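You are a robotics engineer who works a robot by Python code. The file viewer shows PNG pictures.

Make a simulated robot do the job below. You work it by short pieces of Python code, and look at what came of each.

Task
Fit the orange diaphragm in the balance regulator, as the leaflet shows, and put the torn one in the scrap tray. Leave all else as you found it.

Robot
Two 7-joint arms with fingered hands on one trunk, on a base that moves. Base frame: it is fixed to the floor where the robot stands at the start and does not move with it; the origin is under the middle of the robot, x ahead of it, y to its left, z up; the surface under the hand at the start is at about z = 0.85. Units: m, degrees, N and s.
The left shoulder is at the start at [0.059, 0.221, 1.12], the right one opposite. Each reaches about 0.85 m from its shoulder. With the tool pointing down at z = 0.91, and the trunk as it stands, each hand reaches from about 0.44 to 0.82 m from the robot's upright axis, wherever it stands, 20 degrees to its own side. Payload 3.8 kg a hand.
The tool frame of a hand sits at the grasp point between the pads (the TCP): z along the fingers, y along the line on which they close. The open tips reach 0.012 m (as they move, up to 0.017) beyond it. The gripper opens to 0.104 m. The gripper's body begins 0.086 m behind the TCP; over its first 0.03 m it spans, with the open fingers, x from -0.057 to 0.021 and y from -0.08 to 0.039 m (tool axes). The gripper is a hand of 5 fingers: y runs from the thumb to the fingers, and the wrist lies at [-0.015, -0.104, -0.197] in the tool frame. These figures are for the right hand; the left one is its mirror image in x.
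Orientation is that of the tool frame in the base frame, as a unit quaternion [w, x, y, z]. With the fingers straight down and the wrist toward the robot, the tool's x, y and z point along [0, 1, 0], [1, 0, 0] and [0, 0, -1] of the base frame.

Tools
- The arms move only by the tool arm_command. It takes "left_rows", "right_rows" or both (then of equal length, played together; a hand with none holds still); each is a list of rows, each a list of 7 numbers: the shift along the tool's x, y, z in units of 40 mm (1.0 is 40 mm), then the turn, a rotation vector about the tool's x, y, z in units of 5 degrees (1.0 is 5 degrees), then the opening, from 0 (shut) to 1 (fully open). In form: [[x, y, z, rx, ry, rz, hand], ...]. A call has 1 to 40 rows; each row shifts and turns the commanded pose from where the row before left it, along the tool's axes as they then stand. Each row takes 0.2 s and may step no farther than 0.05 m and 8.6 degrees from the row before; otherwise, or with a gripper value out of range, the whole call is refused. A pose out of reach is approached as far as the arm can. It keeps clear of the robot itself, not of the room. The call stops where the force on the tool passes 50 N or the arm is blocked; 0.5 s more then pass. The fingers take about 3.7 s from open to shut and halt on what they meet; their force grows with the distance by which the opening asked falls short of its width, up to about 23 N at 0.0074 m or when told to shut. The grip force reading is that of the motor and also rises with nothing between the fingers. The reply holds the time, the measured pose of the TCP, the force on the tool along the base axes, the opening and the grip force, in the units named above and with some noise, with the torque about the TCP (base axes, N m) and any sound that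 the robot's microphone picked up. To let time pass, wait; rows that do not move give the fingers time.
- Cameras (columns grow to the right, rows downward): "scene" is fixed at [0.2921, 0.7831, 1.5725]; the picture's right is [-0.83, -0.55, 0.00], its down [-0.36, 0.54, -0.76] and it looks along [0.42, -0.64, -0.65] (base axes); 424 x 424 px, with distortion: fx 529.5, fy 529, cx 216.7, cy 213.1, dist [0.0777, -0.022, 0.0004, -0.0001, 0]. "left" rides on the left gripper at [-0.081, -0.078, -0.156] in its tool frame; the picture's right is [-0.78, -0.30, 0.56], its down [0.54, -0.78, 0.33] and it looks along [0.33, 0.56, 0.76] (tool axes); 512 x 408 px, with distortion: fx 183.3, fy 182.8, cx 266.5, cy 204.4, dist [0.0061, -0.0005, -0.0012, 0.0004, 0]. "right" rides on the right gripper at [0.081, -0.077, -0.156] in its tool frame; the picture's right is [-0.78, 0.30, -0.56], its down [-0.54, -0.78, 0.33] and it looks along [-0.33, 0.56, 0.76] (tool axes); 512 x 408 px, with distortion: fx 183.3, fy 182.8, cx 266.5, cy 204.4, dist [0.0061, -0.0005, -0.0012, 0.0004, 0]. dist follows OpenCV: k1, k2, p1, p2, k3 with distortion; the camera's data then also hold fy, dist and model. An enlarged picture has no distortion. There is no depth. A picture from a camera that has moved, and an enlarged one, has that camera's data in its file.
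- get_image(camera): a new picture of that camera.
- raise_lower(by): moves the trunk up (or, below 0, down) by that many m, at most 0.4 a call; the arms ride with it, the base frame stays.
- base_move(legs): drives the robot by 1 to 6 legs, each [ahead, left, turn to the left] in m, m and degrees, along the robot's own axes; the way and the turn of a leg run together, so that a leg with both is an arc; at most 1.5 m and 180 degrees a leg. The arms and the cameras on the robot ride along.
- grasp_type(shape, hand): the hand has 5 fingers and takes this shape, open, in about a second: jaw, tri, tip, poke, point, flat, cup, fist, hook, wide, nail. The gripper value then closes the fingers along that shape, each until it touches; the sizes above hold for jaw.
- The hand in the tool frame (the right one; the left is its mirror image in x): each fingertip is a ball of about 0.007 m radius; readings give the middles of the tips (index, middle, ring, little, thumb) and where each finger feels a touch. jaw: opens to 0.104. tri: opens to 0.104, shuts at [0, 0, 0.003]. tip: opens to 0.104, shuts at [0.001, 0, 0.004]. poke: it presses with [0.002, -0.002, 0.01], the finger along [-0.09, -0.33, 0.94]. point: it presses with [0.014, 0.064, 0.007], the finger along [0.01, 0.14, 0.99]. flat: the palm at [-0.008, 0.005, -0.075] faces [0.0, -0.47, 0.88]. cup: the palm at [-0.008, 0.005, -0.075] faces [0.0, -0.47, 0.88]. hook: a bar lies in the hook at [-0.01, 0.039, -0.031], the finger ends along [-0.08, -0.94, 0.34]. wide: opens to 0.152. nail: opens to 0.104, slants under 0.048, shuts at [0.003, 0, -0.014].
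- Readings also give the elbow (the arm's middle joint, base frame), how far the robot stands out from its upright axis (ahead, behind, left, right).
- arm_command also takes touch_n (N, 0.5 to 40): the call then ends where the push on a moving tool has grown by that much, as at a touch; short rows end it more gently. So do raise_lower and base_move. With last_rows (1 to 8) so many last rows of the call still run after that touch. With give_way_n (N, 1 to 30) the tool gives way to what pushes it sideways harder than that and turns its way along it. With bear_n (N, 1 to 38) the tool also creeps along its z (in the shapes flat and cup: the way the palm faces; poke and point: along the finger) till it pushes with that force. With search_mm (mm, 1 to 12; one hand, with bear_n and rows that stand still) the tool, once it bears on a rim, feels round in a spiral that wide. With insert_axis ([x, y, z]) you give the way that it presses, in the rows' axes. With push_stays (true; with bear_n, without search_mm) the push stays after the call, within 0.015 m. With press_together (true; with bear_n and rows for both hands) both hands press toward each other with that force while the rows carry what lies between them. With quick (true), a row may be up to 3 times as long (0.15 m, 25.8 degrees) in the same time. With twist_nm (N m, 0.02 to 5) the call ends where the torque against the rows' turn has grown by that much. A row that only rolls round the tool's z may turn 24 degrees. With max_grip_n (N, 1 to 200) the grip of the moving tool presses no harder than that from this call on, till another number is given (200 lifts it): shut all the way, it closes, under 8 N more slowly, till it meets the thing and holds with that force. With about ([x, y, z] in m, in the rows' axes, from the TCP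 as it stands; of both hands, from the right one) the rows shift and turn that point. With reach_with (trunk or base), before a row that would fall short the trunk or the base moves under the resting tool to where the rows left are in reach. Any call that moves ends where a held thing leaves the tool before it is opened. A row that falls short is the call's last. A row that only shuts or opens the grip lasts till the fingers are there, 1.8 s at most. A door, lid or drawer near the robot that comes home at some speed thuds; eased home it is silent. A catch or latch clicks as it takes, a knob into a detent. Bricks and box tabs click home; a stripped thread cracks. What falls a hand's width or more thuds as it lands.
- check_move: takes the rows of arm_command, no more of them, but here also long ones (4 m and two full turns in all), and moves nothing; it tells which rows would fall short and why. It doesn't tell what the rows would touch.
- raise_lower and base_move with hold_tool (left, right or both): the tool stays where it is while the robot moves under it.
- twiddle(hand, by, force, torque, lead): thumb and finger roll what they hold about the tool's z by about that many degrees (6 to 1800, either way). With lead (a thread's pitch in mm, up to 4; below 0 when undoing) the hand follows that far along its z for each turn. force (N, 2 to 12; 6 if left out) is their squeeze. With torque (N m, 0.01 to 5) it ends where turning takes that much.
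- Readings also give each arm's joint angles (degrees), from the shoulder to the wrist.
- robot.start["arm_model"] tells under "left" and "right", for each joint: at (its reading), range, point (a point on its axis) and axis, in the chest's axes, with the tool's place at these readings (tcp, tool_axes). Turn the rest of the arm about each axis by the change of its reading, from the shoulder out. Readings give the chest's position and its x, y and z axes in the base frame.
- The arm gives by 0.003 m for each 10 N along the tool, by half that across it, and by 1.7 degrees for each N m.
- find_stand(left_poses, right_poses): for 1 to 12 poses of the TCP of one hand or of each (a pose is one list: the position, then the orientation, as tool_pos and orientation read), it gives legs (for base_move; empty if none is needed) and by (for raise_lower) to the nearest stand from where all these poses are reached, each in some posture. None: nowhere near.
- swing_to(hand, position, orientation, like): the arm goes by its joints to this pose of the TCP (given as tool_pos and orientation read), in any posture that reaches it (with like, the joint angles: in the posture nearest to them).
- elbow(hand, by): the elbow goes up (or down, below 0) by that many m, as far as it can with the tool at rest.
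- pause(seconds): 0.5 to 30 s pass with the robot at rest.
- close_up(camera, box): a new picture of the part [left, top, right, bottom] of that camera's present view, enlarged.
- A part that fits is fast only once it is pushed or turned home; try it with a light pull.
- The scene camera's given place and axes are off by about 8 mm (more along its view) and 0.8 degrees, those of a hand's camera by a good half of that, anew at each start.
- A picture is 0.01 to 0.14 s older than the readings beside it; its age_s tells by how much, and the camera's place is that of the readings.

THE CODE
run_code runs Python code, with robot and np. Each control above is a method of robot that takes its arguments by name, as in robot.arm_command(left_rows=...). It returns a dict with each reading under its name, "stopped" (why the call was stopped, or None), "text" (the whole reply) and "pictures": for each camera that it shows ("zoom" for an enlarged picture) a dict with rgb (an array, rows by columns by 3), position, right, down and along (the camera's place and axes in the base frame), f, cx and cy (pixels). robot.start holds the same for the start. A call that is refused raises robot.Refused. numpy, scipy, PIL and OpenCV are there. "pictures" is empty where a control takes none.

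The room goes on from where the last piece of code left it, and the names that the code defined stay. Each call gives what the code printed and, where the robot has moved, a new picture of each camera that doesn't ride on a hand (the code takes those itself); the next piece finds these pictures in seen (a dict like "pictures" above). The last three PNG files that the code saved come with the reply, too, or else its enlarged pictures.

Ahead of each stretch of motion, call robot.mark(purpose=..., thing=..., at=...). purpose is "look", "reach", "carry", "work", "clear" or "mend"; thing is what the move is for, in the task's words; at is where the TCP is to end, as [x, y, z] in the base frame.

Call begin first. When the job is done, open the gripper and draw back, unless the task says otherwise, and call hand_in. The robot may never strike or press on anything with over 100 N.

Request:
begin()

```text
The code runs in /workdir/runs/start0.
time: 0.0
left_tool_pos: [0.36, 0.4754, 1.1054]
left_orientation: [0.0, 0.708, 0.707, 0.0]
left_contact_force: [0.3, 0.7, -0.6]
left_torque: [0.01, 0.0, -0.01]
left_grip_width: 0.1036
left_grasp_force: 0.0
left_shape: jaw
left_fingertips: [[-0.0064, 0.0578, 0.0032], [0.0107, 0.0599, 0.0036], [0.0272, 0.0608, 0.0001], [0.0434, 0.0568, -0.0193], [-0.0001, -0.0596, 0.0018]]
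left_joint angles: [10.3, 66.6, 54.2, 115.9, 79.1, -111.3, 6.9]
left_elbow: [0.0774, 0.4999, 1.0274]
right_tool_pos: [0.5206, -0.0267, 1.1436]
right_orientation: [0.0, 0.708, 0.707, -0.001]
right_contact_force: [-0.6, -0.4, 0.6]
right_torque: [0.02, 0.0, 0.01]
right_grip_width: 0.1038
right_grasp_force: 0.0
right_shape: jaw
right_fingertips: [[0.0058, 0.0577, 0.0023], [-0.0108, 0.0591, 0.0038], [-0.0286, 0.0586, 0.0001], [-0.0427, 0.0563, -0.0186], [0.0002, -0.0587, 0.0023]]
right_joint angles: [107.1, 22.9, -61.0, 97.0, -116.4, 107.8, -117.1]
right_elbow: [0.3373, -0.3091, 1.1702]
trunk travel left (down, up): [-0.2, 0.256]
robot x, y, heading: [-0.001, -0.0018, -0.1]
stands out: [0.596, 0.316, 0.56, 0.384]
chest position: [0.0213, 0.0002, 1.1271]
chest axes: [[0.9851, 0.0, -0.1718], [0.0, 1.0, -0.0001], [0.1718, 0.0001, 0.9851]]
at 0 s; pictures: scene
```

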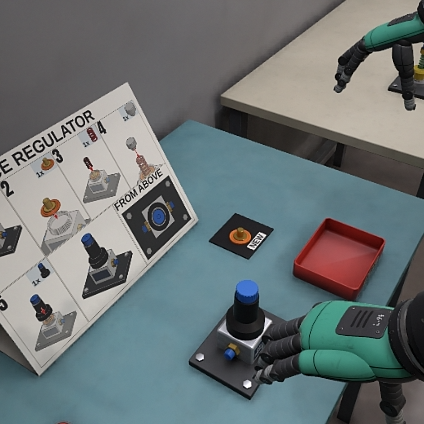

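```python
from PIL import Image
import cv2
def save(p,name,scale=1):
    im=Image.fromarray(p['rgb'])
    if scale!=1: im=im.resize((int(im.width*scale),int(im.height*scale)),Image.LANCZOS)
    im.save(name)
print(robot.start.keys())
r=robot.get_image(camera='left'); pl=r['pictures']['left']; save(pl,'l.png',2)
r=robot.get_image(camera='right'); pr=r['pictures']['right']; save(pr,'r.png',2)
r=robot.close_up(camera='scene',box=[0,70,210,380]); z=r['pictures']['zoom']; print(z['rgb'].shape); save(z,'z.png',2)
print({k:v for k,v in z.items() if k!='rgb'})
print(r['text'])
print(robot.start['arm_model'])
```

```text
dict_keys(['stopped', 'text', 'time', 'left_tool_pos', 'left_orientation', 'left_contact_force', 'left_torque', 'left_grip_width', 'left_grasp_force', 'left_shape', 'left_fingertips', 'left_joint angles', 'left_elbow', 'right_tool_pos', 'right_orientation', 'right_contact_force', 'right_torque', 'right_grip_width', 'right_grasp_force', 'right_shape', 'right_fingertips', 'right_joint angles', 'right_elbow', 'trunk travel left (down, up)', 'robot x, y, heading', 'stands out', 'chest position', 'chest axes', 'pictures', 'arm_model'])
(424, 424, 3)
{'position': array([0.2921, 0.7831, 1.5725]), 'right': array([-0.8344, -0.5511,  0.    ]), 'down': array([-0.3565,  0.5398, -0.7626]), 'along': array([ 0.4203, -0.6363, -0.6469]), 'f': 728.3, 'cx': 294.9, 'cy': 195.8, 'age_s': 0.132}
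1.38 times; it has an f, cx and cy of its own
{'left': {'at': [10.34, 66.62, 54.16, 115.95, 79.05, -111.31, 6.93], 'range': [[-66.0, 170.0], [-23.0, 147.0], [-147.0, 147.0], [2.0, 144.0], [-164.0, 164.0], [-115.0, 115.0], [-172.0, 172.0]], 'point': [[0.0397, 0.152, 0.0002], [0.0397, 0.221, 0.0002], [0.0459, 0.3014, -0.0339], [0.0736, 0.4985, -0.0889], [0.1197, 0.5153, 0.0084], [0.2014, 0.4902, 0.2144], [0.2416, 0.4902, 0.1768]], 'axis': [[0.0, -1.0, -0.0001], [0.9837, 0.0, 0.1797], [-0.0713, -0.918, 0.3902], [0.894, -0.2323, -0.3831], [-0.3665, 0.1125, -0.9236], [-0.0832, -0.9926, -0.088], [-0.7301, 0.0006, 0.6834]], 'slides': [False, False, False, False, False, False, False], 'tcp': [0.3382, 0.4751, 0.0381], 'tool_axes': [[0.0007, 1.0, -0.0001], [0.9851, -0.0007, 0.1718], [0.1718, -0.0003, -0.9851]]}, 'right': {'at': [107.12, 22.86, -60.98, 96.99, -116.36, 107.84, -117.14], 'range': [[-66.0, 170.0], [-23.0, 147.0], [-147.0, 147.0], [2.0, 144.0], [-164.0, 164.0], [-115.0, 115.0], [-172.0, 172.0]], 'point': [[0.0397, -0.1522, 0.0002], [0.0397, -0.2212, 0.0002], [0.1168, -0.2553, 0.024], [0.3022, -0.3108, 0.0961], [0.3364, -0.2304, 0.1614], [0.3527, -0.0415, 0.2788], [0.3929, -0.0415, 0.2412]], 'axis': [[0.0, -1.0, -0.0001], [0.2946, 0.0001, -0.9556], [0.8806, -0.3885, 0.2714], [-0.4377, -0.4471, 0.7801], [0.0732, 0.847, 0.5265], [-0.6086, 0.4561, -0.6493], [0.7297, 0.0004, -0.6838]], 'slides': [False, False, False, False, False, False, False], 'tcp': [0.4894, -0.0265, 0.1024], 'tool_axes': [[-0.0003, 1.0, 0.0002], [0.9852, 0.0002, 0.1712], [0.1712, 0.0003, -0.9852]]}}
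at 0 s; pictures: l.png, r.png, z.png
```

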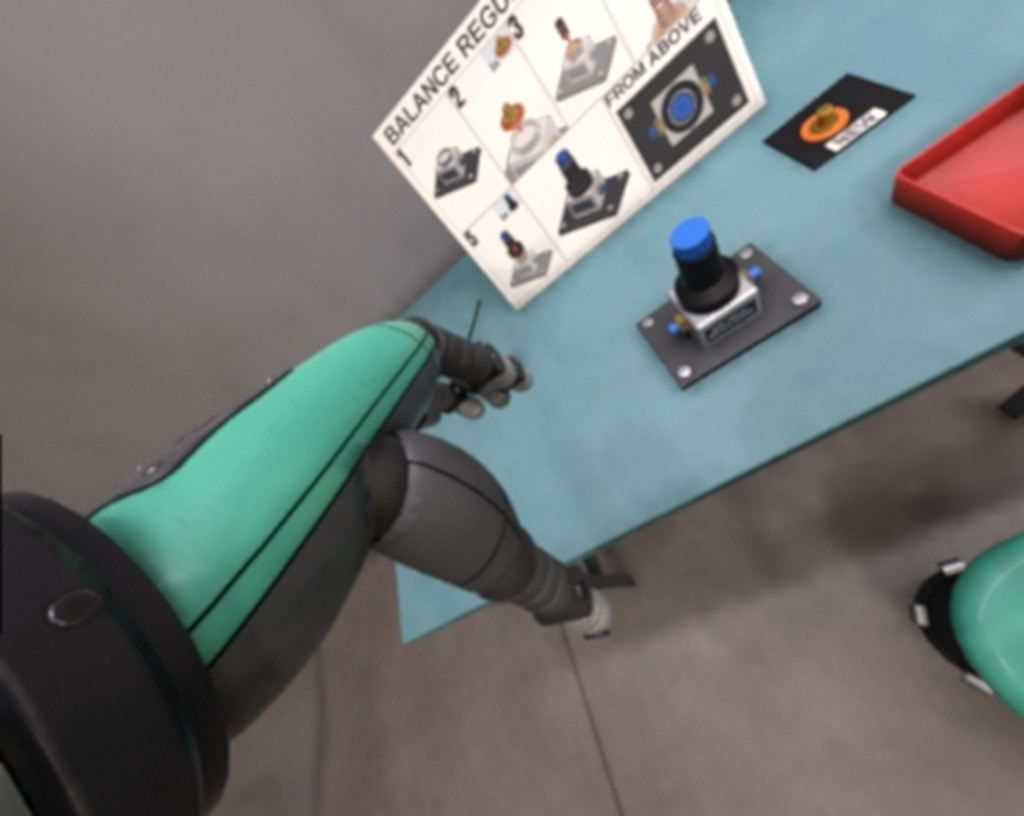

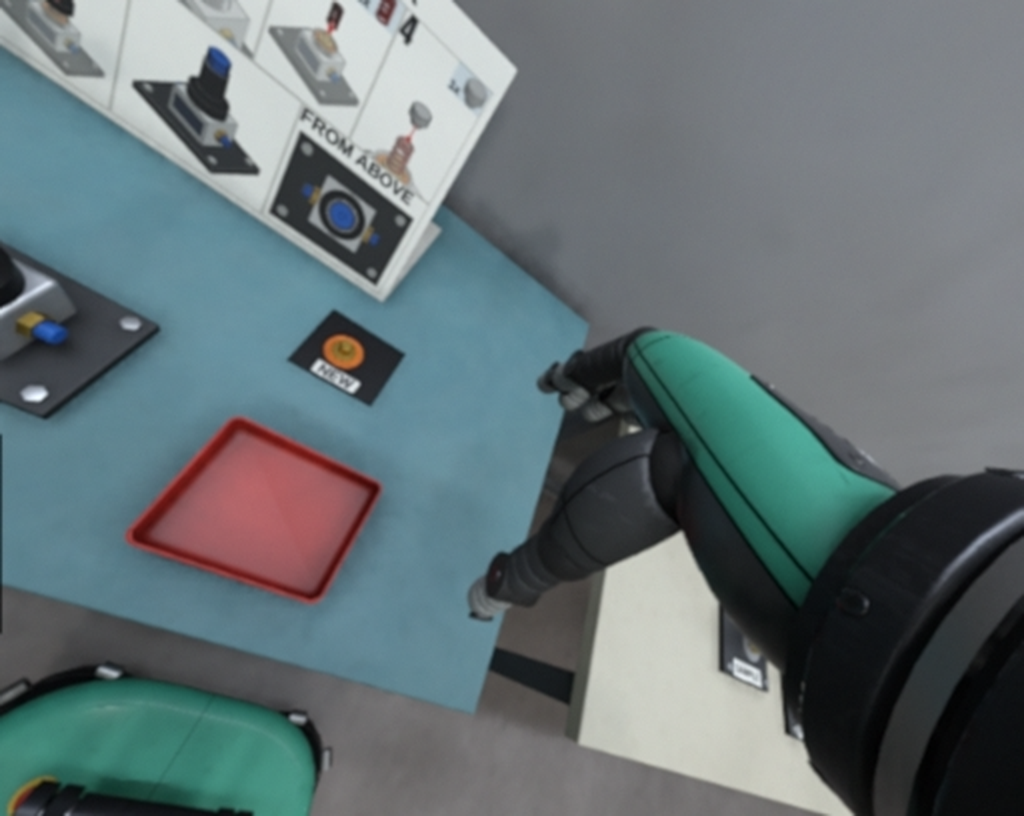

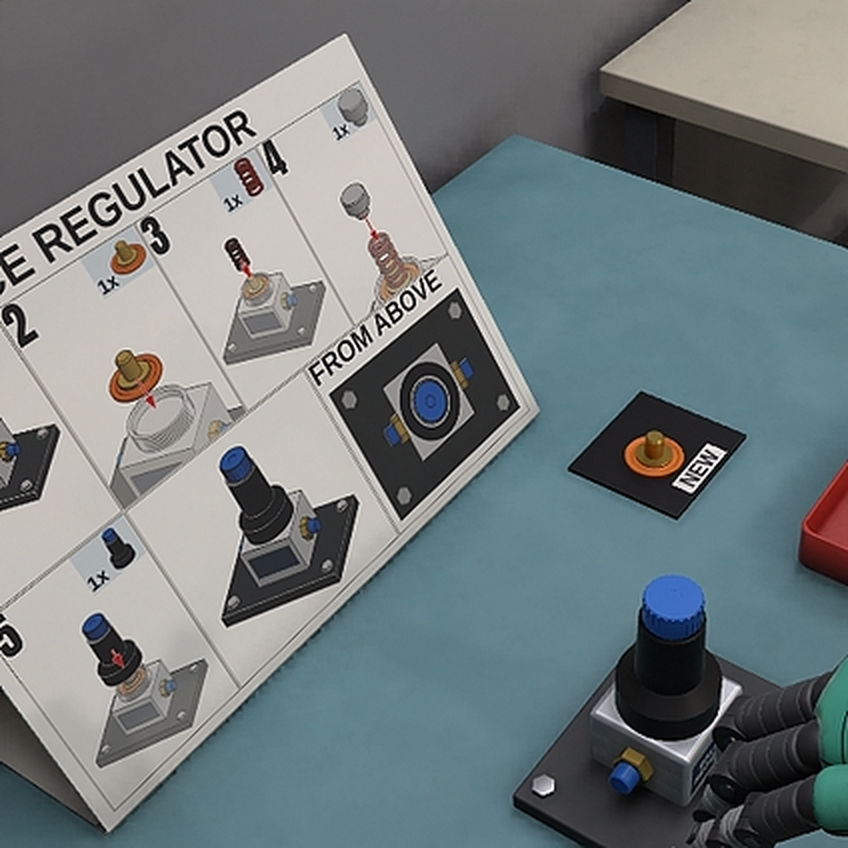

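```python
def zoom(cam,box,name=None,scale=2):
    r=robot.close_up(camera=cam,box=[int(b) for b in box]); z=r['pictures']['zoom']
    if name: save(z,name,scale)
    return z
def sheet(zs,name,cols=2,scale=1.5):
    ims=[Image.fromarray(z['rgb']) for z in zs]
    w=int(max(i.width for i in ims)*scale);h=int(max(i.height for i in ims)*scale)
    rows=(len(ims)+cols-1)//cols
    S=Image.new('RGB',(w*cols,h*rows))
    for k,i in enumerate(ims):
        S.paste(i.resize((int(i.width*scale),int(i.height*scale)),Image.LANCZOS),((k%cols)*w,(k//cols)*h))
    S.save(name)
sheet([zoom('scene',b) for b in ([20,180,95,255],[60,120,145,205],[100,95,190,185],[10,255,110,355])],'a.png')
sheet([zoom('scene',b) for b in ([65,225,140,300],[110,165,210,265],[205,205,280,280],[190,270,310,390])],'b.png')
sheet([zoom('left',b) for b in ([180,30,280,110],[220,80,320,160],[310,95,420,200],[380,25,460,90])],'c.png')
```

```text
at 0 s; pictures: a.png, b.png, c.png
```

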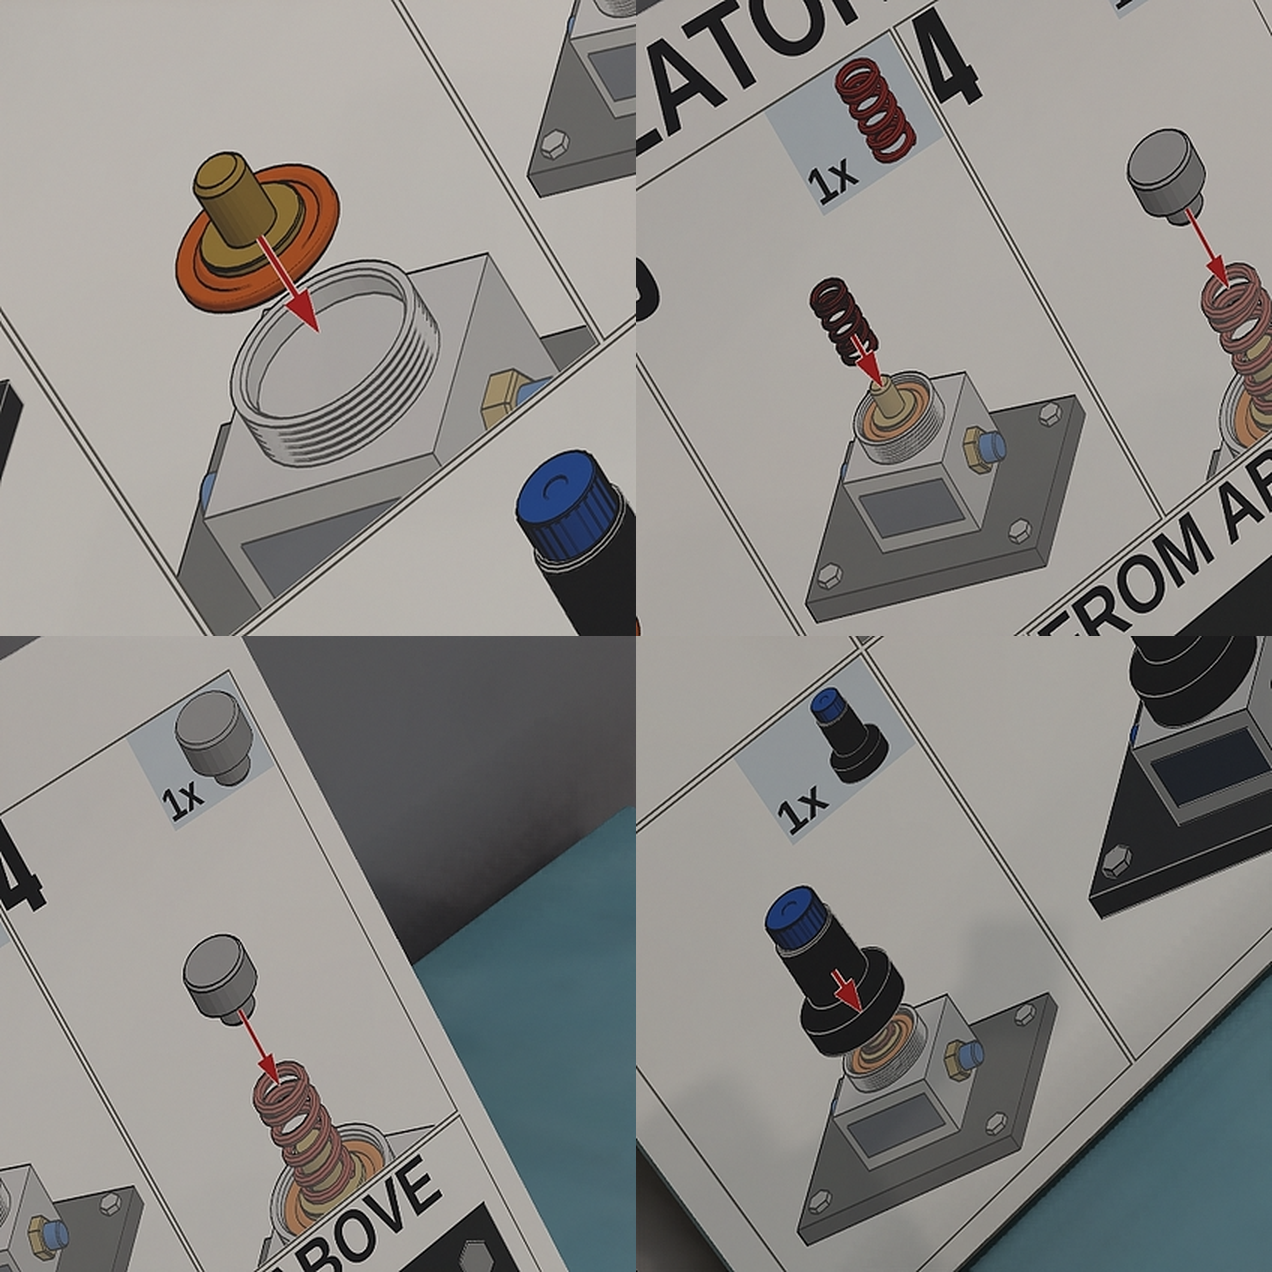

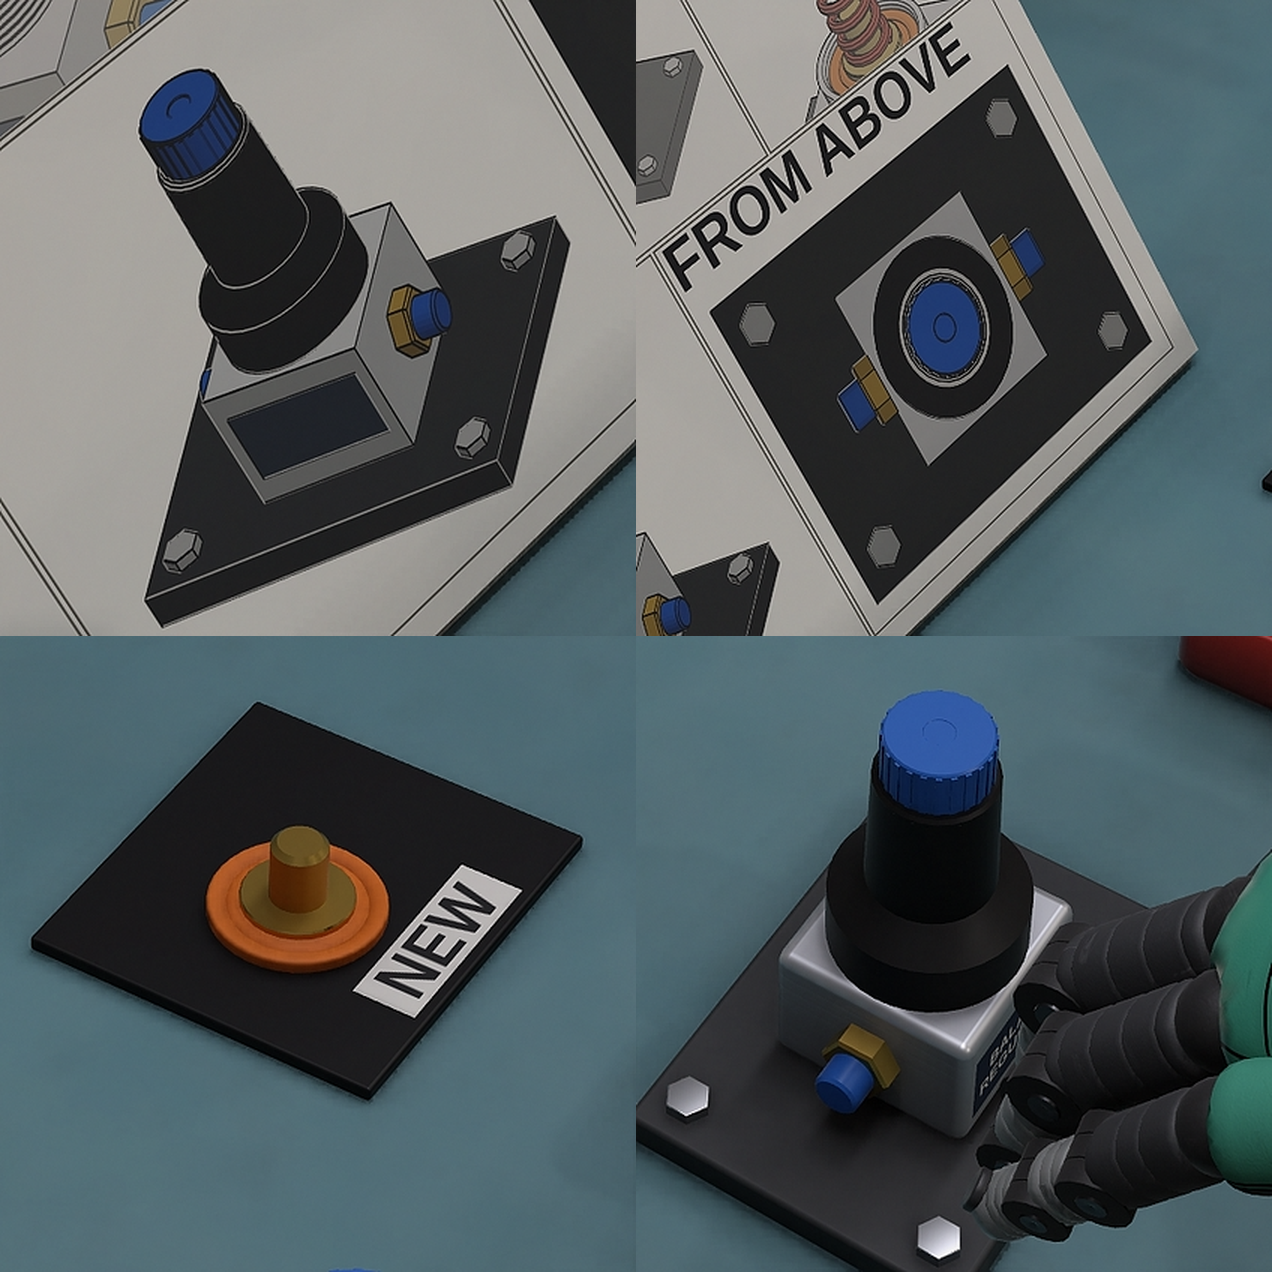

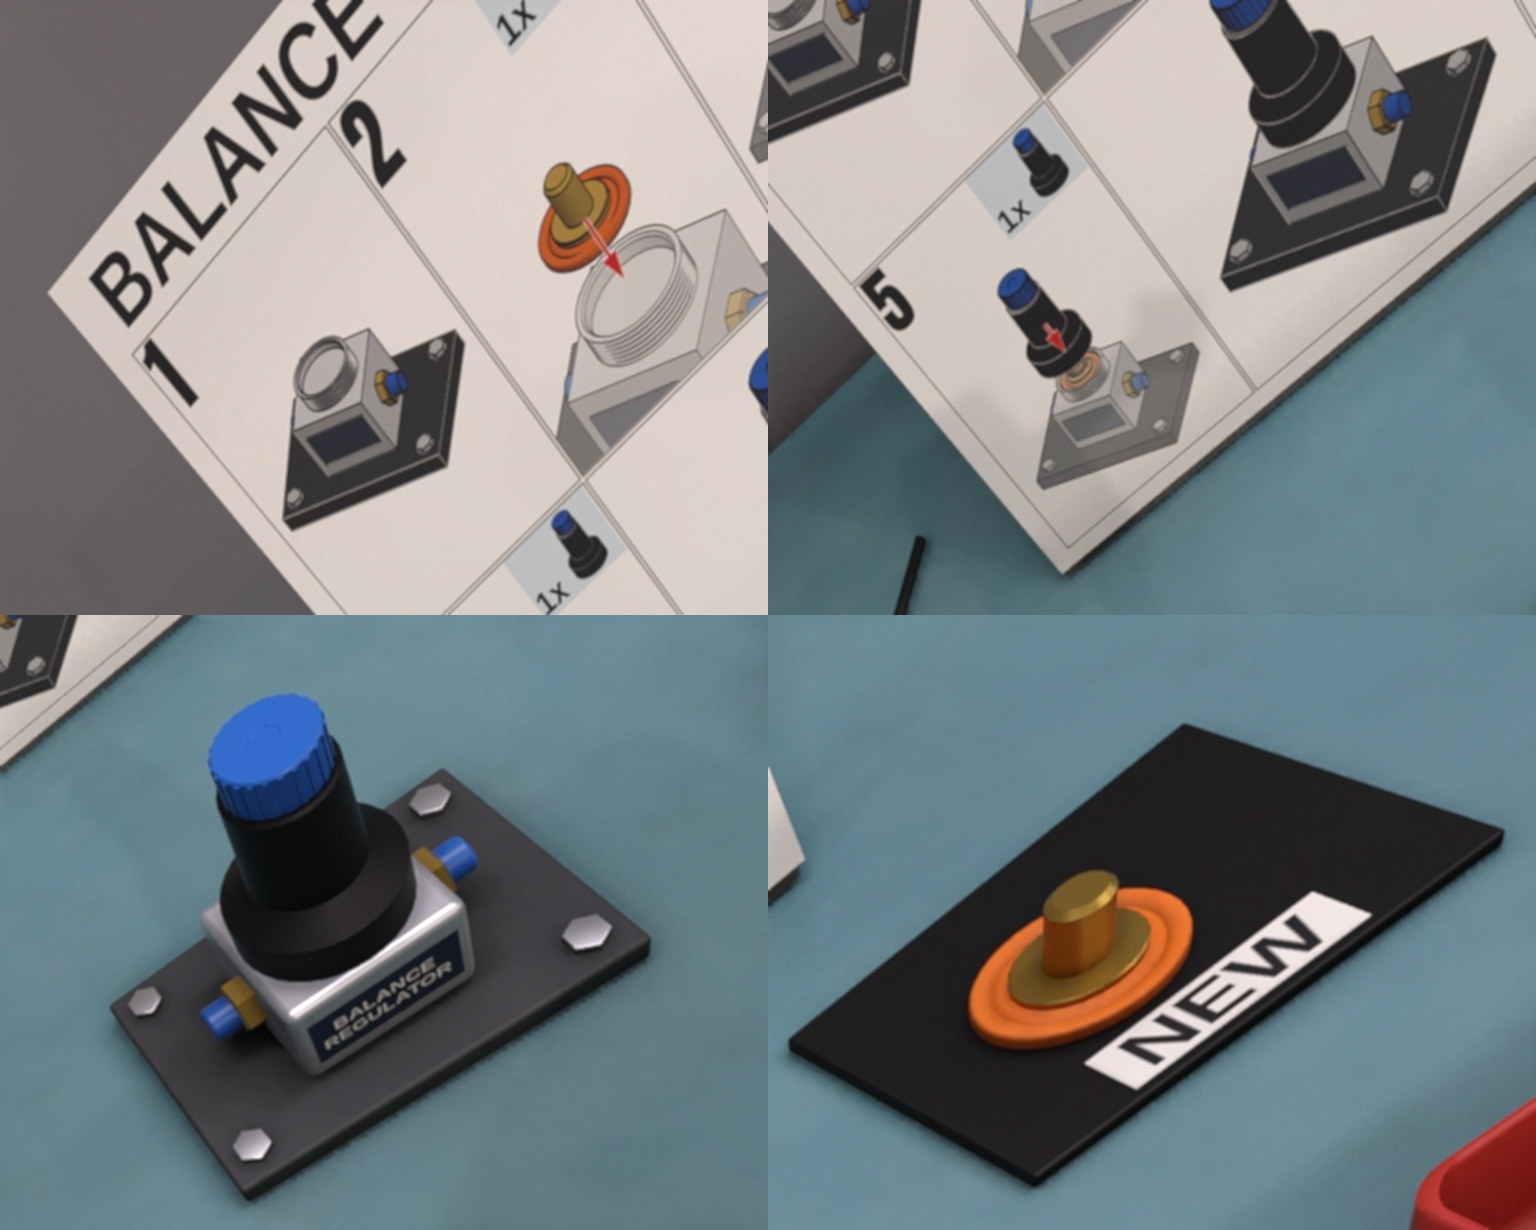

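```python
sheet([zoom('left',b) for b in ([200,130,300,230],[420,20,512,140])]+[zoom('right',b) for b in ([0,110,100,220],[135,145,215,210])],'a.png')
sheet([zoom('scene',b) for b in ([10,350,110,424],[280,205,395,310],[330,20,424,120])]+[zoom('right',[330,280,430,390])],'b.png')
for p in (pl,pr,robot.start['pictures']['scene']): print({k:v for k,v in p.items() if k!='rgb'})
```

```text
{'position': array([0.2813, 0.3931, 1.2618]), 'right': array([-0.2979, -0.7754, -0.5568]), 'down': array([-0.7767,  0.536 , -0.3308]), 'along': array([ 0.5549,  0.3339, -0.7619]), 'f': 183.3, 'cx': 266.5, 'cy': 204.4, 'fy': 182.8, 'dist': array([ 0.0061, -0.0005, -0.0012,  0.0004,  0.    ]), 'model': 'radial', 'age_s': 0.117}
{'position': array([0.4424, 0.0535, 1.2987]), 'right': array([ 0.2951, -0.7772,  0.5558]), 'down': array([-0.7782, -0.5331, -0.3322]), 'along': array([ 0.5545, -0.3344, -0.762 ]), 'f': 183.3, 'cx': 266.5, 'cy': 204.4, 'fy': 182.8, 'dist': array([ 0.0061, -0.0005, -0.0012,  0.0004,  0.    ]), 'model': 'radial', 'age_s': 0.131}
{'position': array([0.2921, 0.7831, 1.5725]), 'right': array([-0.8344, -0.5511,  0.    ]), 'down': array([-0.3565,  0.5398, -0.7626]), 'along': array([ 0.4203, -0.6363, -0.6469]), 'f': 529.5, 'cx': 216.7, 'cy': 213.1, 'fy': 529.0, 'dist': array([ 0.0777, -0.022 ,  0.0004, -0.0001,  0.    ]), 'model': 'radial', 'age_s': 0.132}
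at 0 s; pictures: a.png, b.png
```

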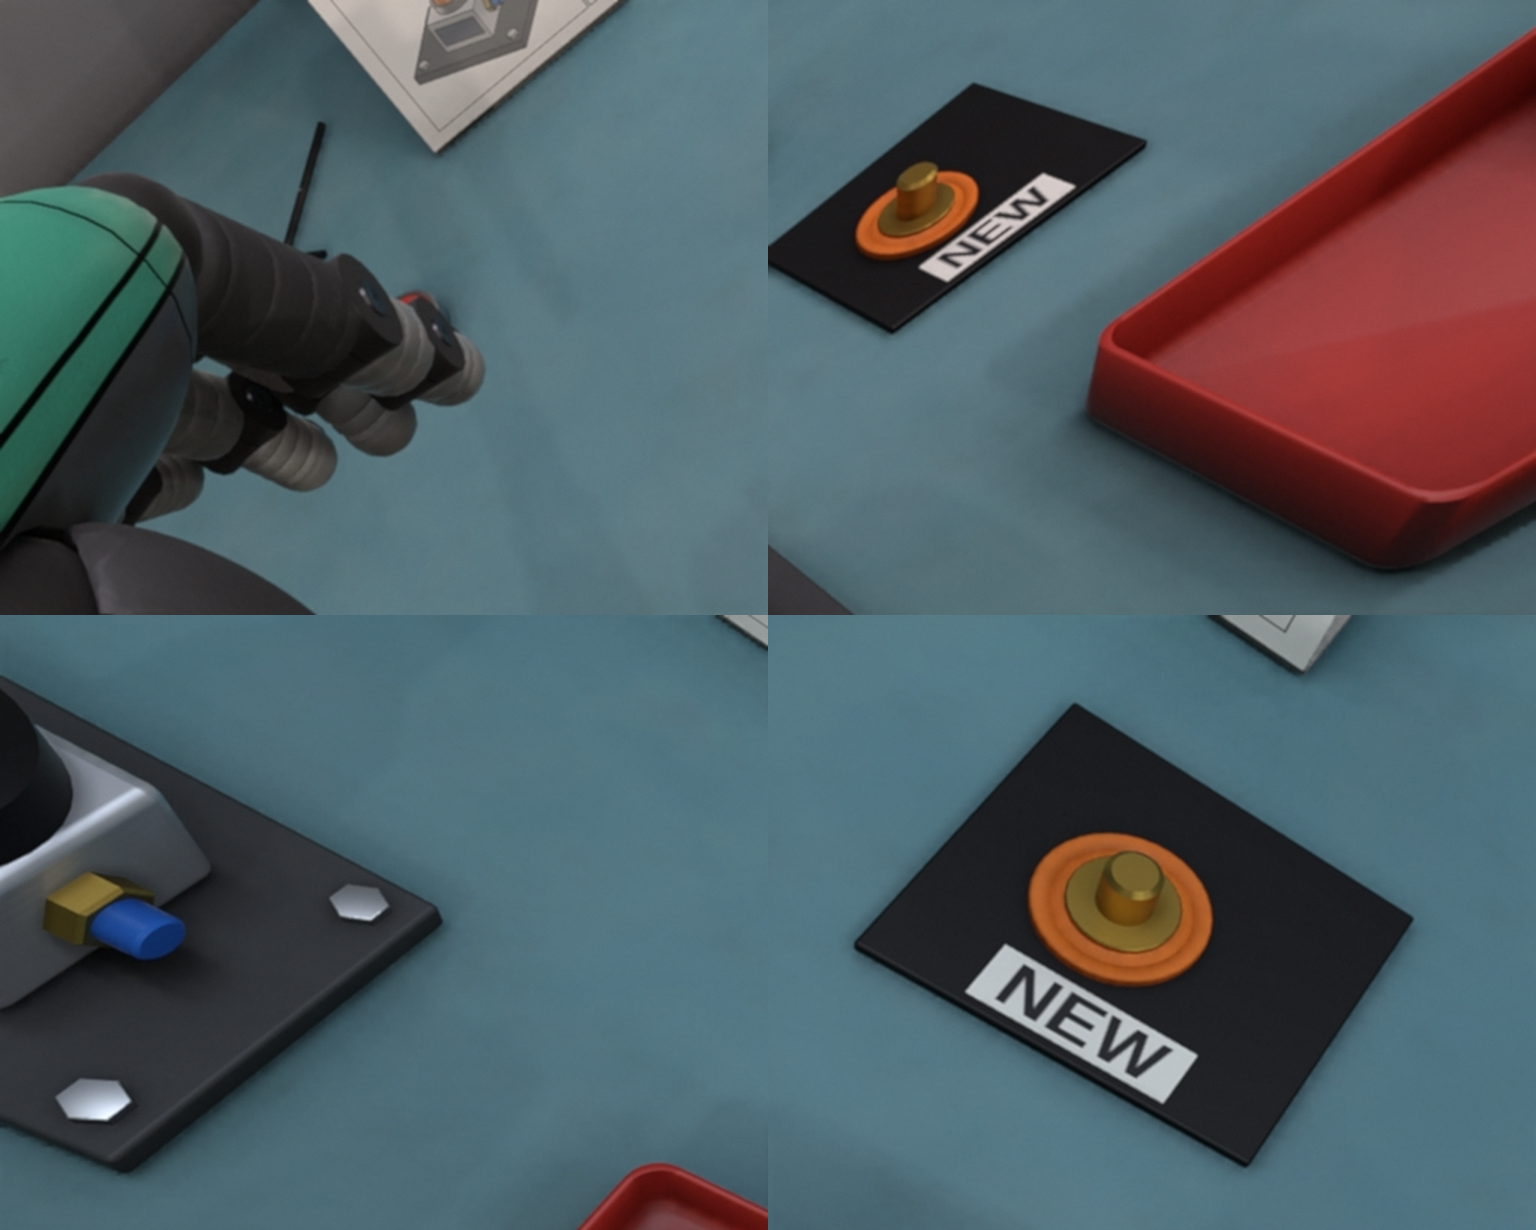

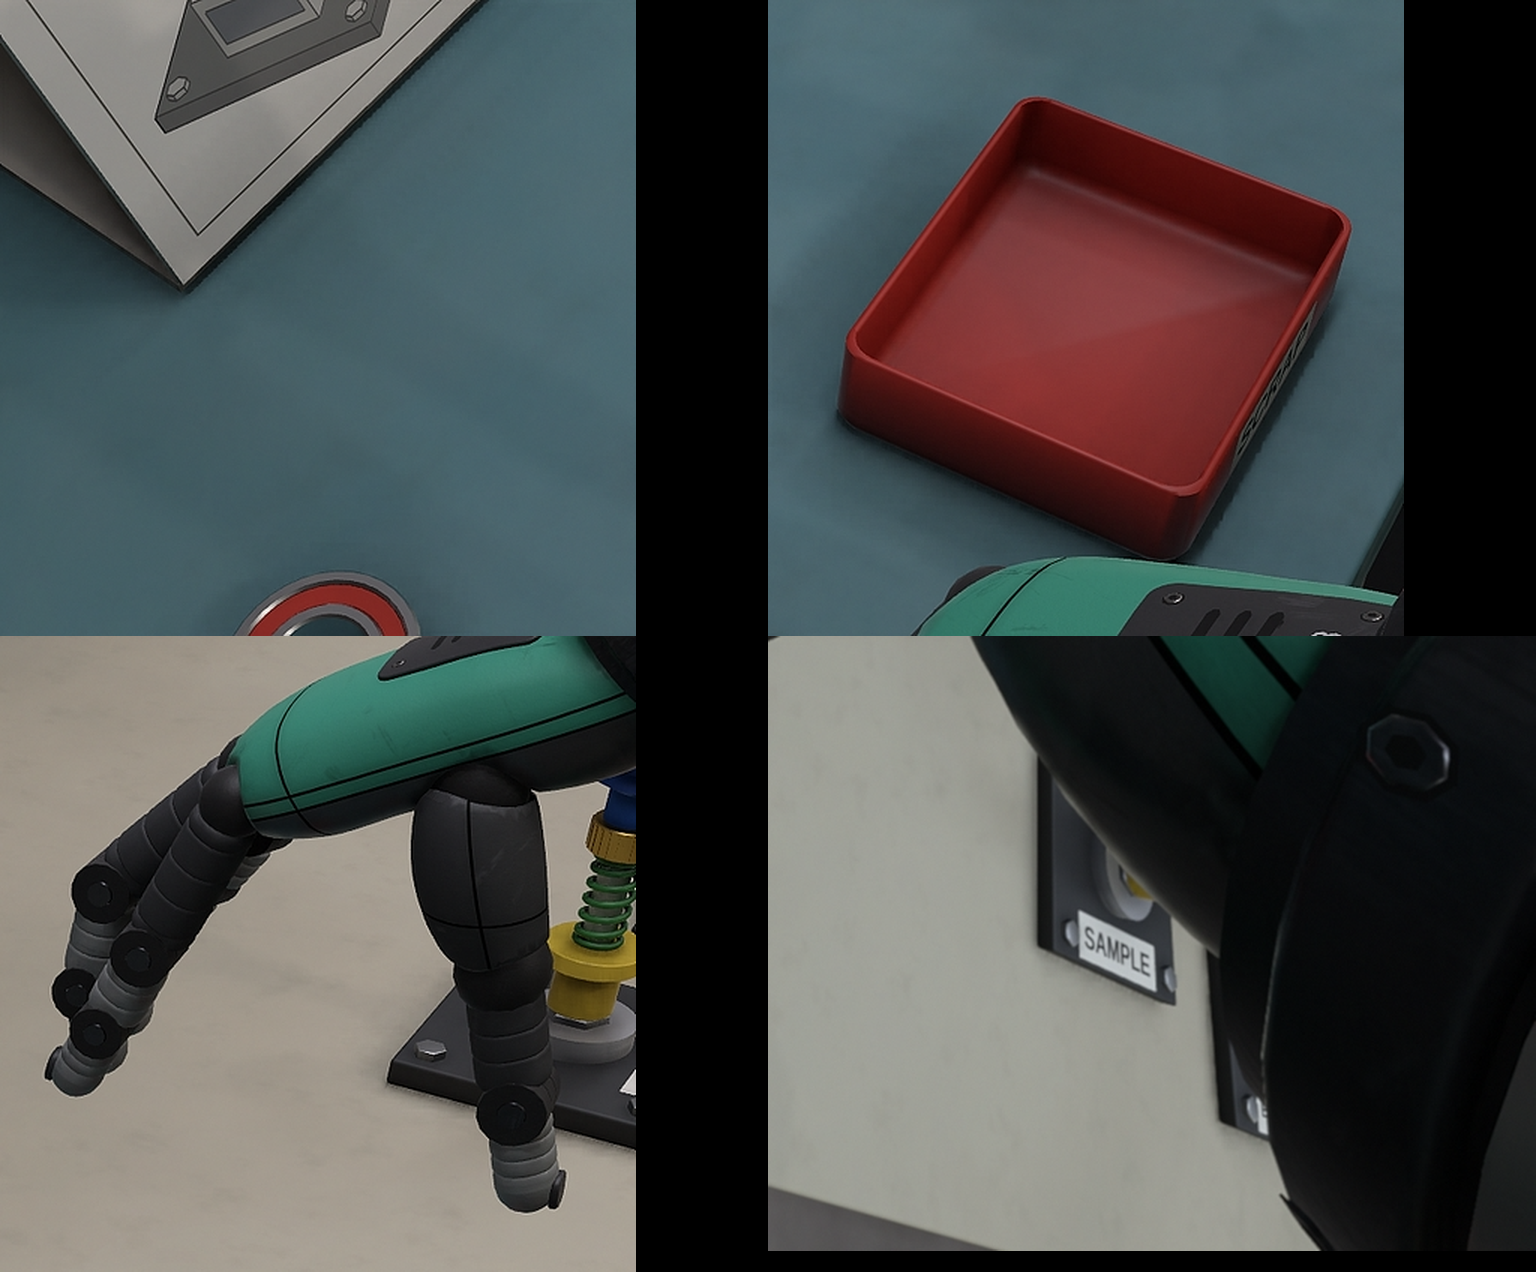

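```python
from scipy.spatial.transform import Rotation as Rot
from scipy.optimize import least_squares
np.set_printoptions(precision=4,suppress=True,linewidth=150)
def ray(p,u,v):
    x=(u-p['cx'])/p['f']; y=(v-p['cy'])/p.get('fy',p['f'])
    if 'dist' in p:
        K=np.array([[p['f'],0,p['cx']],[0,p['fy'],p['cy']],[0,0,1]])
        x,y=cv2.undistortPoints(np.array([[[u,v]]],float),K,np.array(p['dist']))[0,0]
    d=p['right']*x+p['down']*y+p['along']
    return np.array(p['position']),d/np.linalg.norm(d)
def onz(p,u,v,z):
    o,d=ray(p,u,v); return o+d*(z-o[2])/d[2]
def tri(rs):
    A=np.zeros((3,3));b=np.zeros(3)
    for o,d in rs:
        M=np.eye(3)-np.outer(d,d);A+=M;b+=M@o
    X=np.linalg.solve(A,b)
    return X,[round(float(np.linalg.norm(np.cross(X-o,d))),4) for o,d in rs]
def proj(p,X):
    D=np.atleast_2d(X)-p['position']
    x=D@p['right']/(D@p['along']); y=D@p['down']/(D@p['along'])
    if 'dist' in p:
        k1,k2,p1,p2,k3=p['dist']; r2=x*x+y*y; s=1+k1*r2+k2*r2*r2
        x,y=x*s+2*p1*x*y+p2*(r2+2*x*x), y*s+p1*(r2+2*y*y)+2*p2*x*y
    return np.stack([p['cx']+p['f']*x,p['cy']+p.get('fy',p['f'])*y],-1)
S_reg=zoom('scene',[180,270,310,400],'a.png',2.5)
L_reg=zoom('left',[310,100,420,200],'b.png',2.5)
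R_reg=zoom('right',[0,115,100,215],'c.png',2.5)
S_new=zoom('scene',[205,205,280,280]); L_new=zoom('left',[380,25,460,90]); R_new=zoom('right',[135,145,215,210])
def s(u,v,k,ox=0,oy=0): return ((u-ox+.5)/k-.5,(v-oy+.5)/k-.5)
pts={'boss':[(S_new,s(299,843,1.5,0,636)),(L_new,s(1082,891,1.5,768,615)),(R_new,s(1135,875,1.5,768,615))],
'm1':[(S_new,s(258,702,1.5,0,636)),(L_new,s(1185,723,1.5,768,615)),(R_new,s(1412,918,1.5,768,615))],
'm2':[(S_new,s(582,836,1.5,0,636)),(L_new,s(1503,829,1.5,768,615)),(R_new,s(1249,1163,1.5,768,615))],
'm3':[(S_new,s(370,1091,1.5,0,636)),(L_new,s(1035,1175,1.5,768,615)),(R_new,s(856,942,1.5,768,615))],
'm4':[(S_new,s(31,938,1.5,0,636)),(L_new,s(789,1042,1.5,768,615)),(R_new,s(1075,703,1.5,768,615))]}
print(L_new['rgb'].shape)
for k,v in pts.items(): print(k,*tri([ray(p,*uv) for p,uv in v]), tri([ray(p,*uv) for p,uv in v[1:]]))
```

```text
(410, 512, 3)
boss [0.6701 0.1143 0.8838] [0.0079, 0.0102, 0.0037] (array([0.6585, 0.1141, 0.8966]), [0.0038, 0.0038])
m1 [0.716  0.0571 0.8631] [0.0079, 0.0105, 0.0039] (array([0.7023, 0.059 , 0.877 ]), [0.0041, 0.0041])
m2 [0.6275 0.0559 0.8635] [0.0072, 0.01, 0.0034] (array([0.6186, 0.0571, 0.8755]), [0.0048, 0.0048])
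m3 [0.6278 0.1535 0.8609] [0.0073, 0.0099, 0.0036] (array([0.6188, 0.1521, 0.8735]), [0.0041, 0.0041])
m4 [0.7173 0.1546 0.8601] [0.0077, 0.0101, 0.0042] (array([0.7039, 0.1535, 0.8736]), [0.0036, 0.0036])
at 0 s; pictures: a.png, b.png, c.png
```

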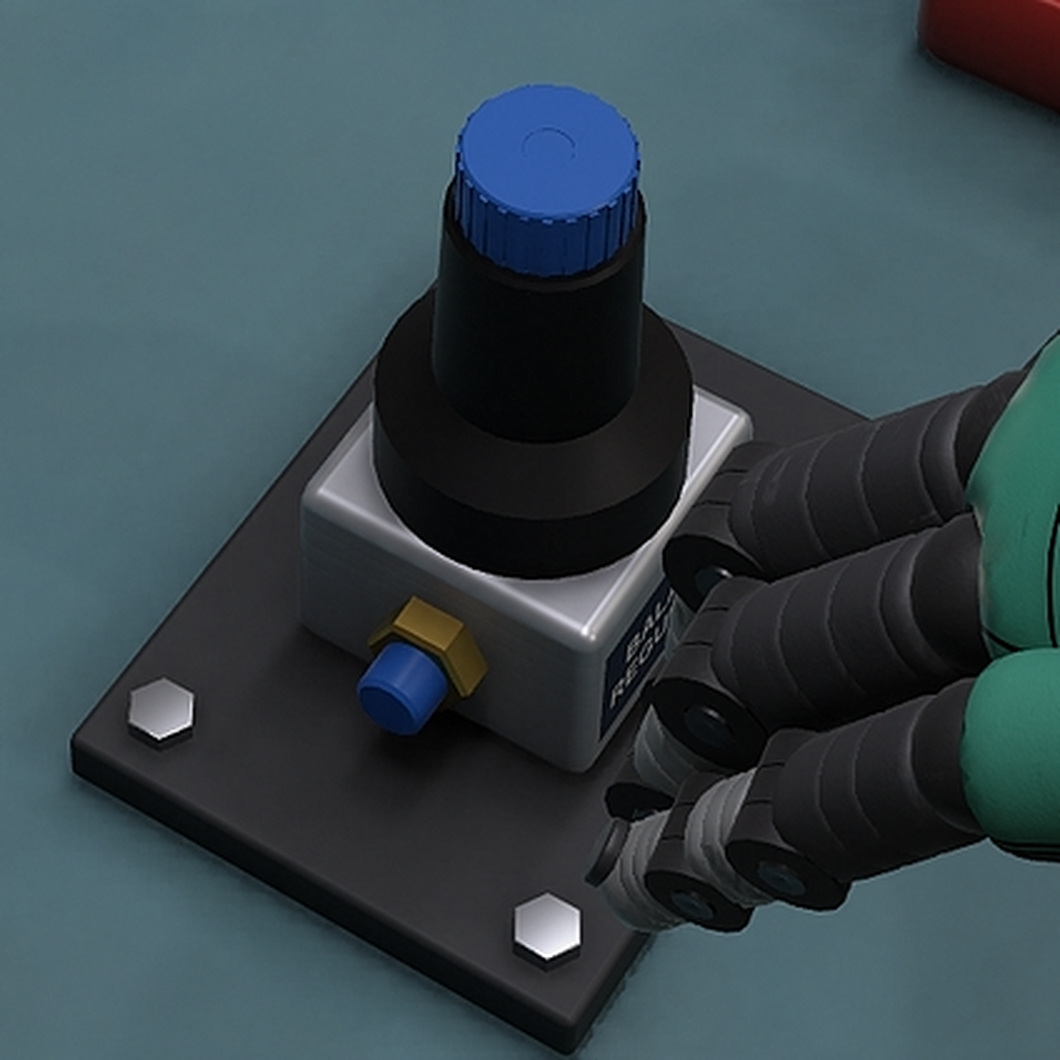

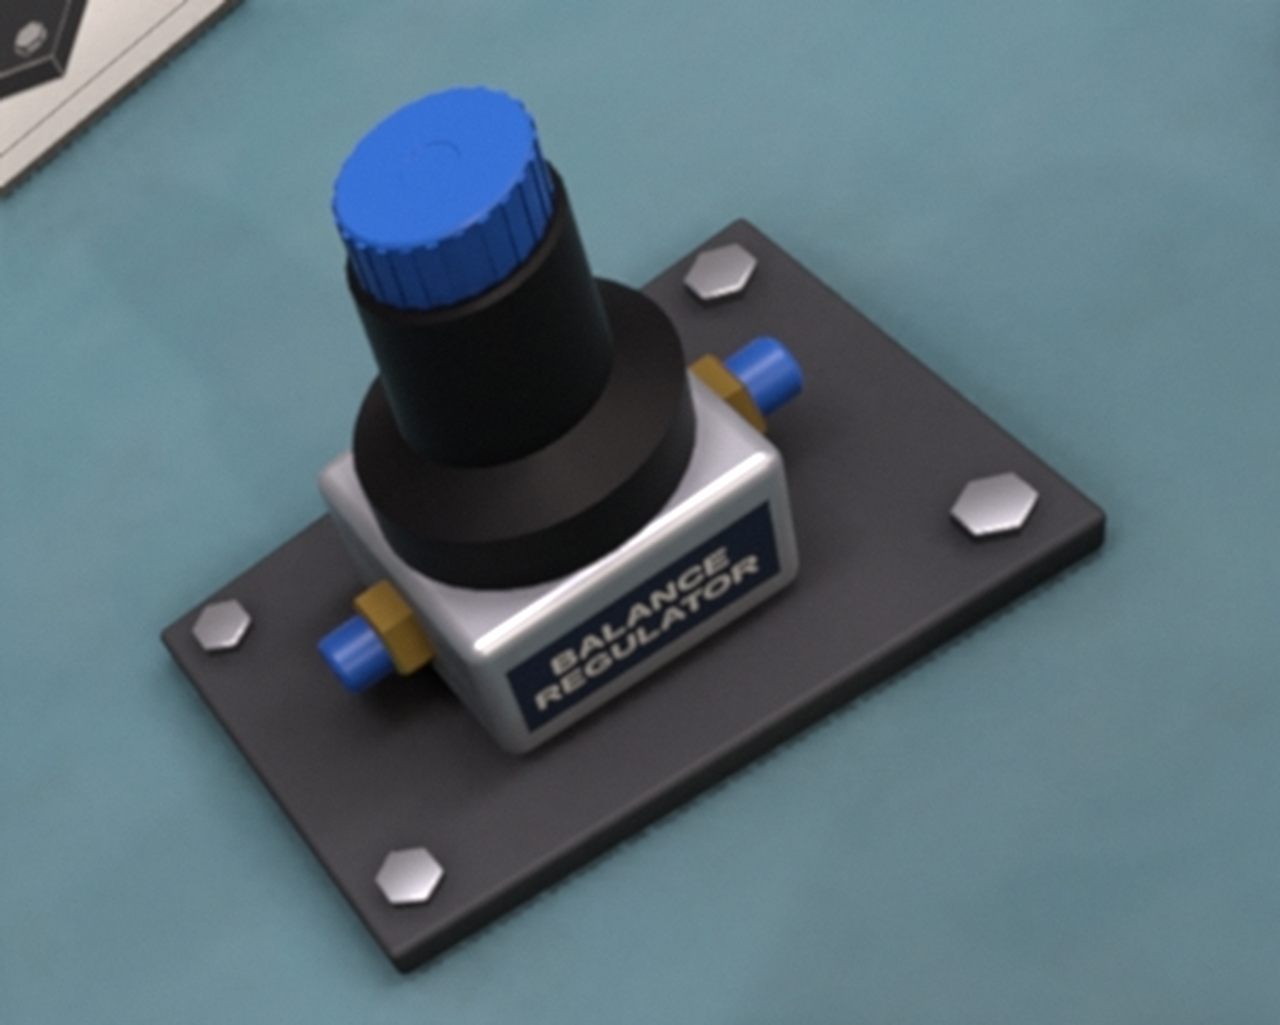

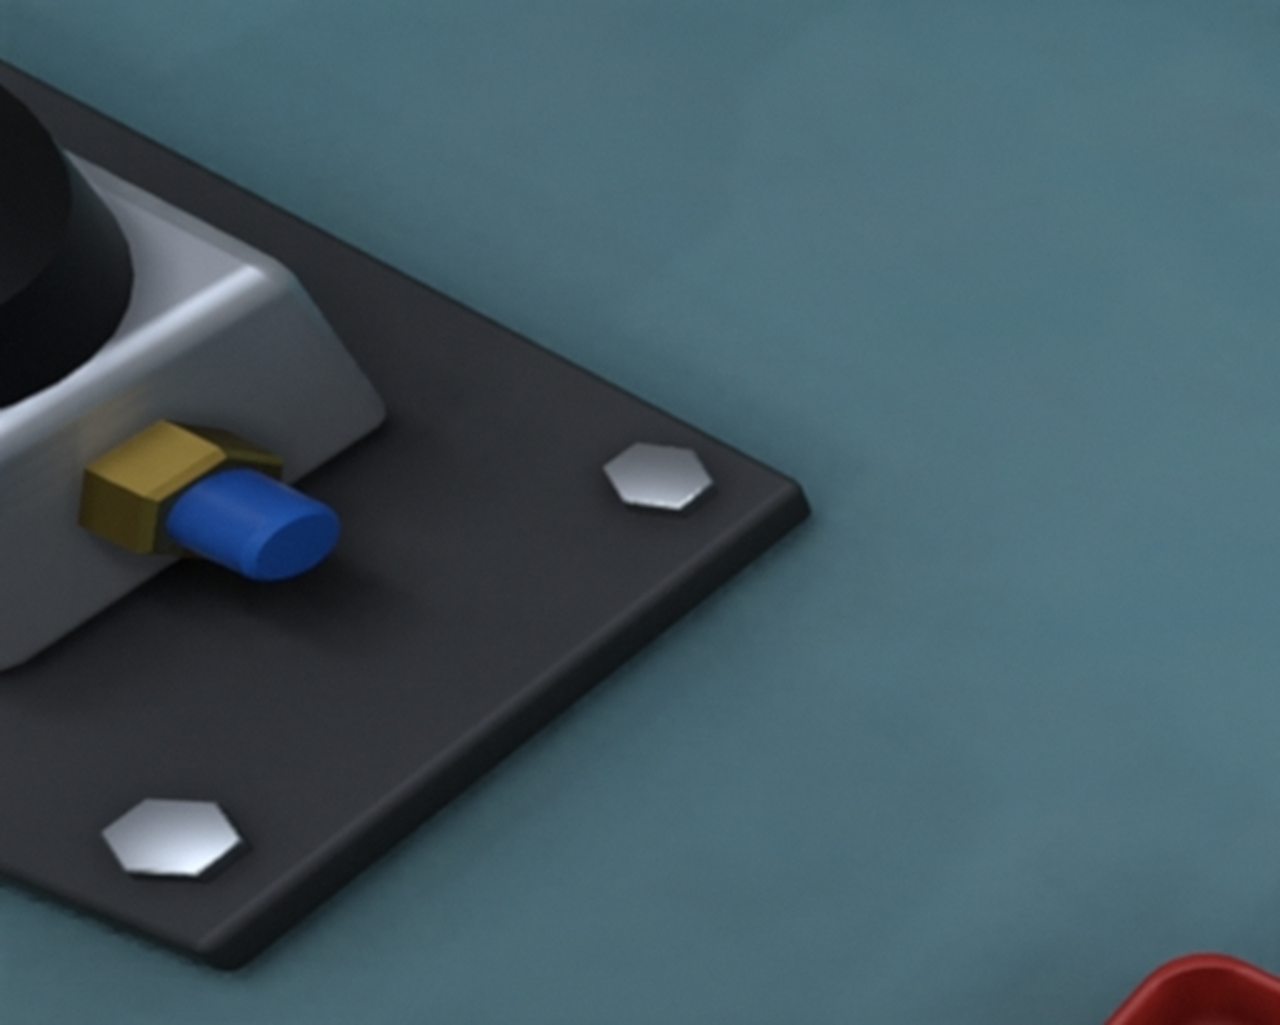

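```python
st=robot.start
def Rq(q): return Rot.from_quat([q[1],q[2],q[3],q[0]]).as_matrix()
def pose(r,h): return np.array(r[h+'_tool_pos']),Rq(r[h+'_orientation'])
def tips(r,h):
    p,R=pose(r,h); return p+np.array(r[h+'_fingertips'])@R.T
def overlay(z,name,k=2.5,balls=(),lines=(),dots=()):
    im=np.array(Image.fromarray(z['rgb']).resize((int(z['rgb'].shape[1]*k),int(z['rgb'].shape[0]*k)),Image.LANCZOS))
    def P(X): return ((proj(z,X)+.5)*k-.5)
    L=list(lines)
    for c,rad in balls:
        d=c-z['position']; d/=np.linalg.norm(d); a=np.cross(d,[0,0,1.]); a/=np.linalg.norm(a); b=np.cross(d,a)
        t=np.linspace(0,2*np.pi,60); L.append(c+rad*(np.outer(np.cos(t),a)+np.outer(np.sin(t),b)))
    for l in L: cv2.polylines(im,[np.round(P(l)*16).astype(np.int32)],False,(255,255,0),1,cv2.LINE_AA,4)
    for d in dots:
        u=P(d)[0]; cv2.drawMarker(im,(int(round(u[0])),int(round(u[1]))),(255,0,255),cv2.MARKER_CROSS,12,1)
    if name: Image.fromarray(im).save(name)
    return {'rgb':im}
tl=tips(st,'left'); tr=tips(st,'right')
S_tr=zoom('scene',[330,35,424,125]); overlay(S_tr,'a.png',2.5,[(c,.007) for c in tr])
L_f=zoom('left',[200,160,286,228]); L_t=zoom('left',[250,270,336,338]);R_f=zoom('right',[250,160,336,228]); R_t=zoom('right',[200,265,286,333])
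sheet([overlay(z,None,1.5,[(c,.007) for c in t]) for z,t in ((L_f,tl),(L_t,tl),(R_f,tr),(R_t,tr))],'b.png',scale=1)
overlay(S_reg,'c.png',2.5,[(c,.007) for c in tl])
r=robot.get_image(camera='left'); print(r.keys(), r['text'])
```

```text
dict_keys(['stopped', 'text', 'taken', 'pictures']) taken
at 0 s; pictures: a.png, b.png, c.png
```

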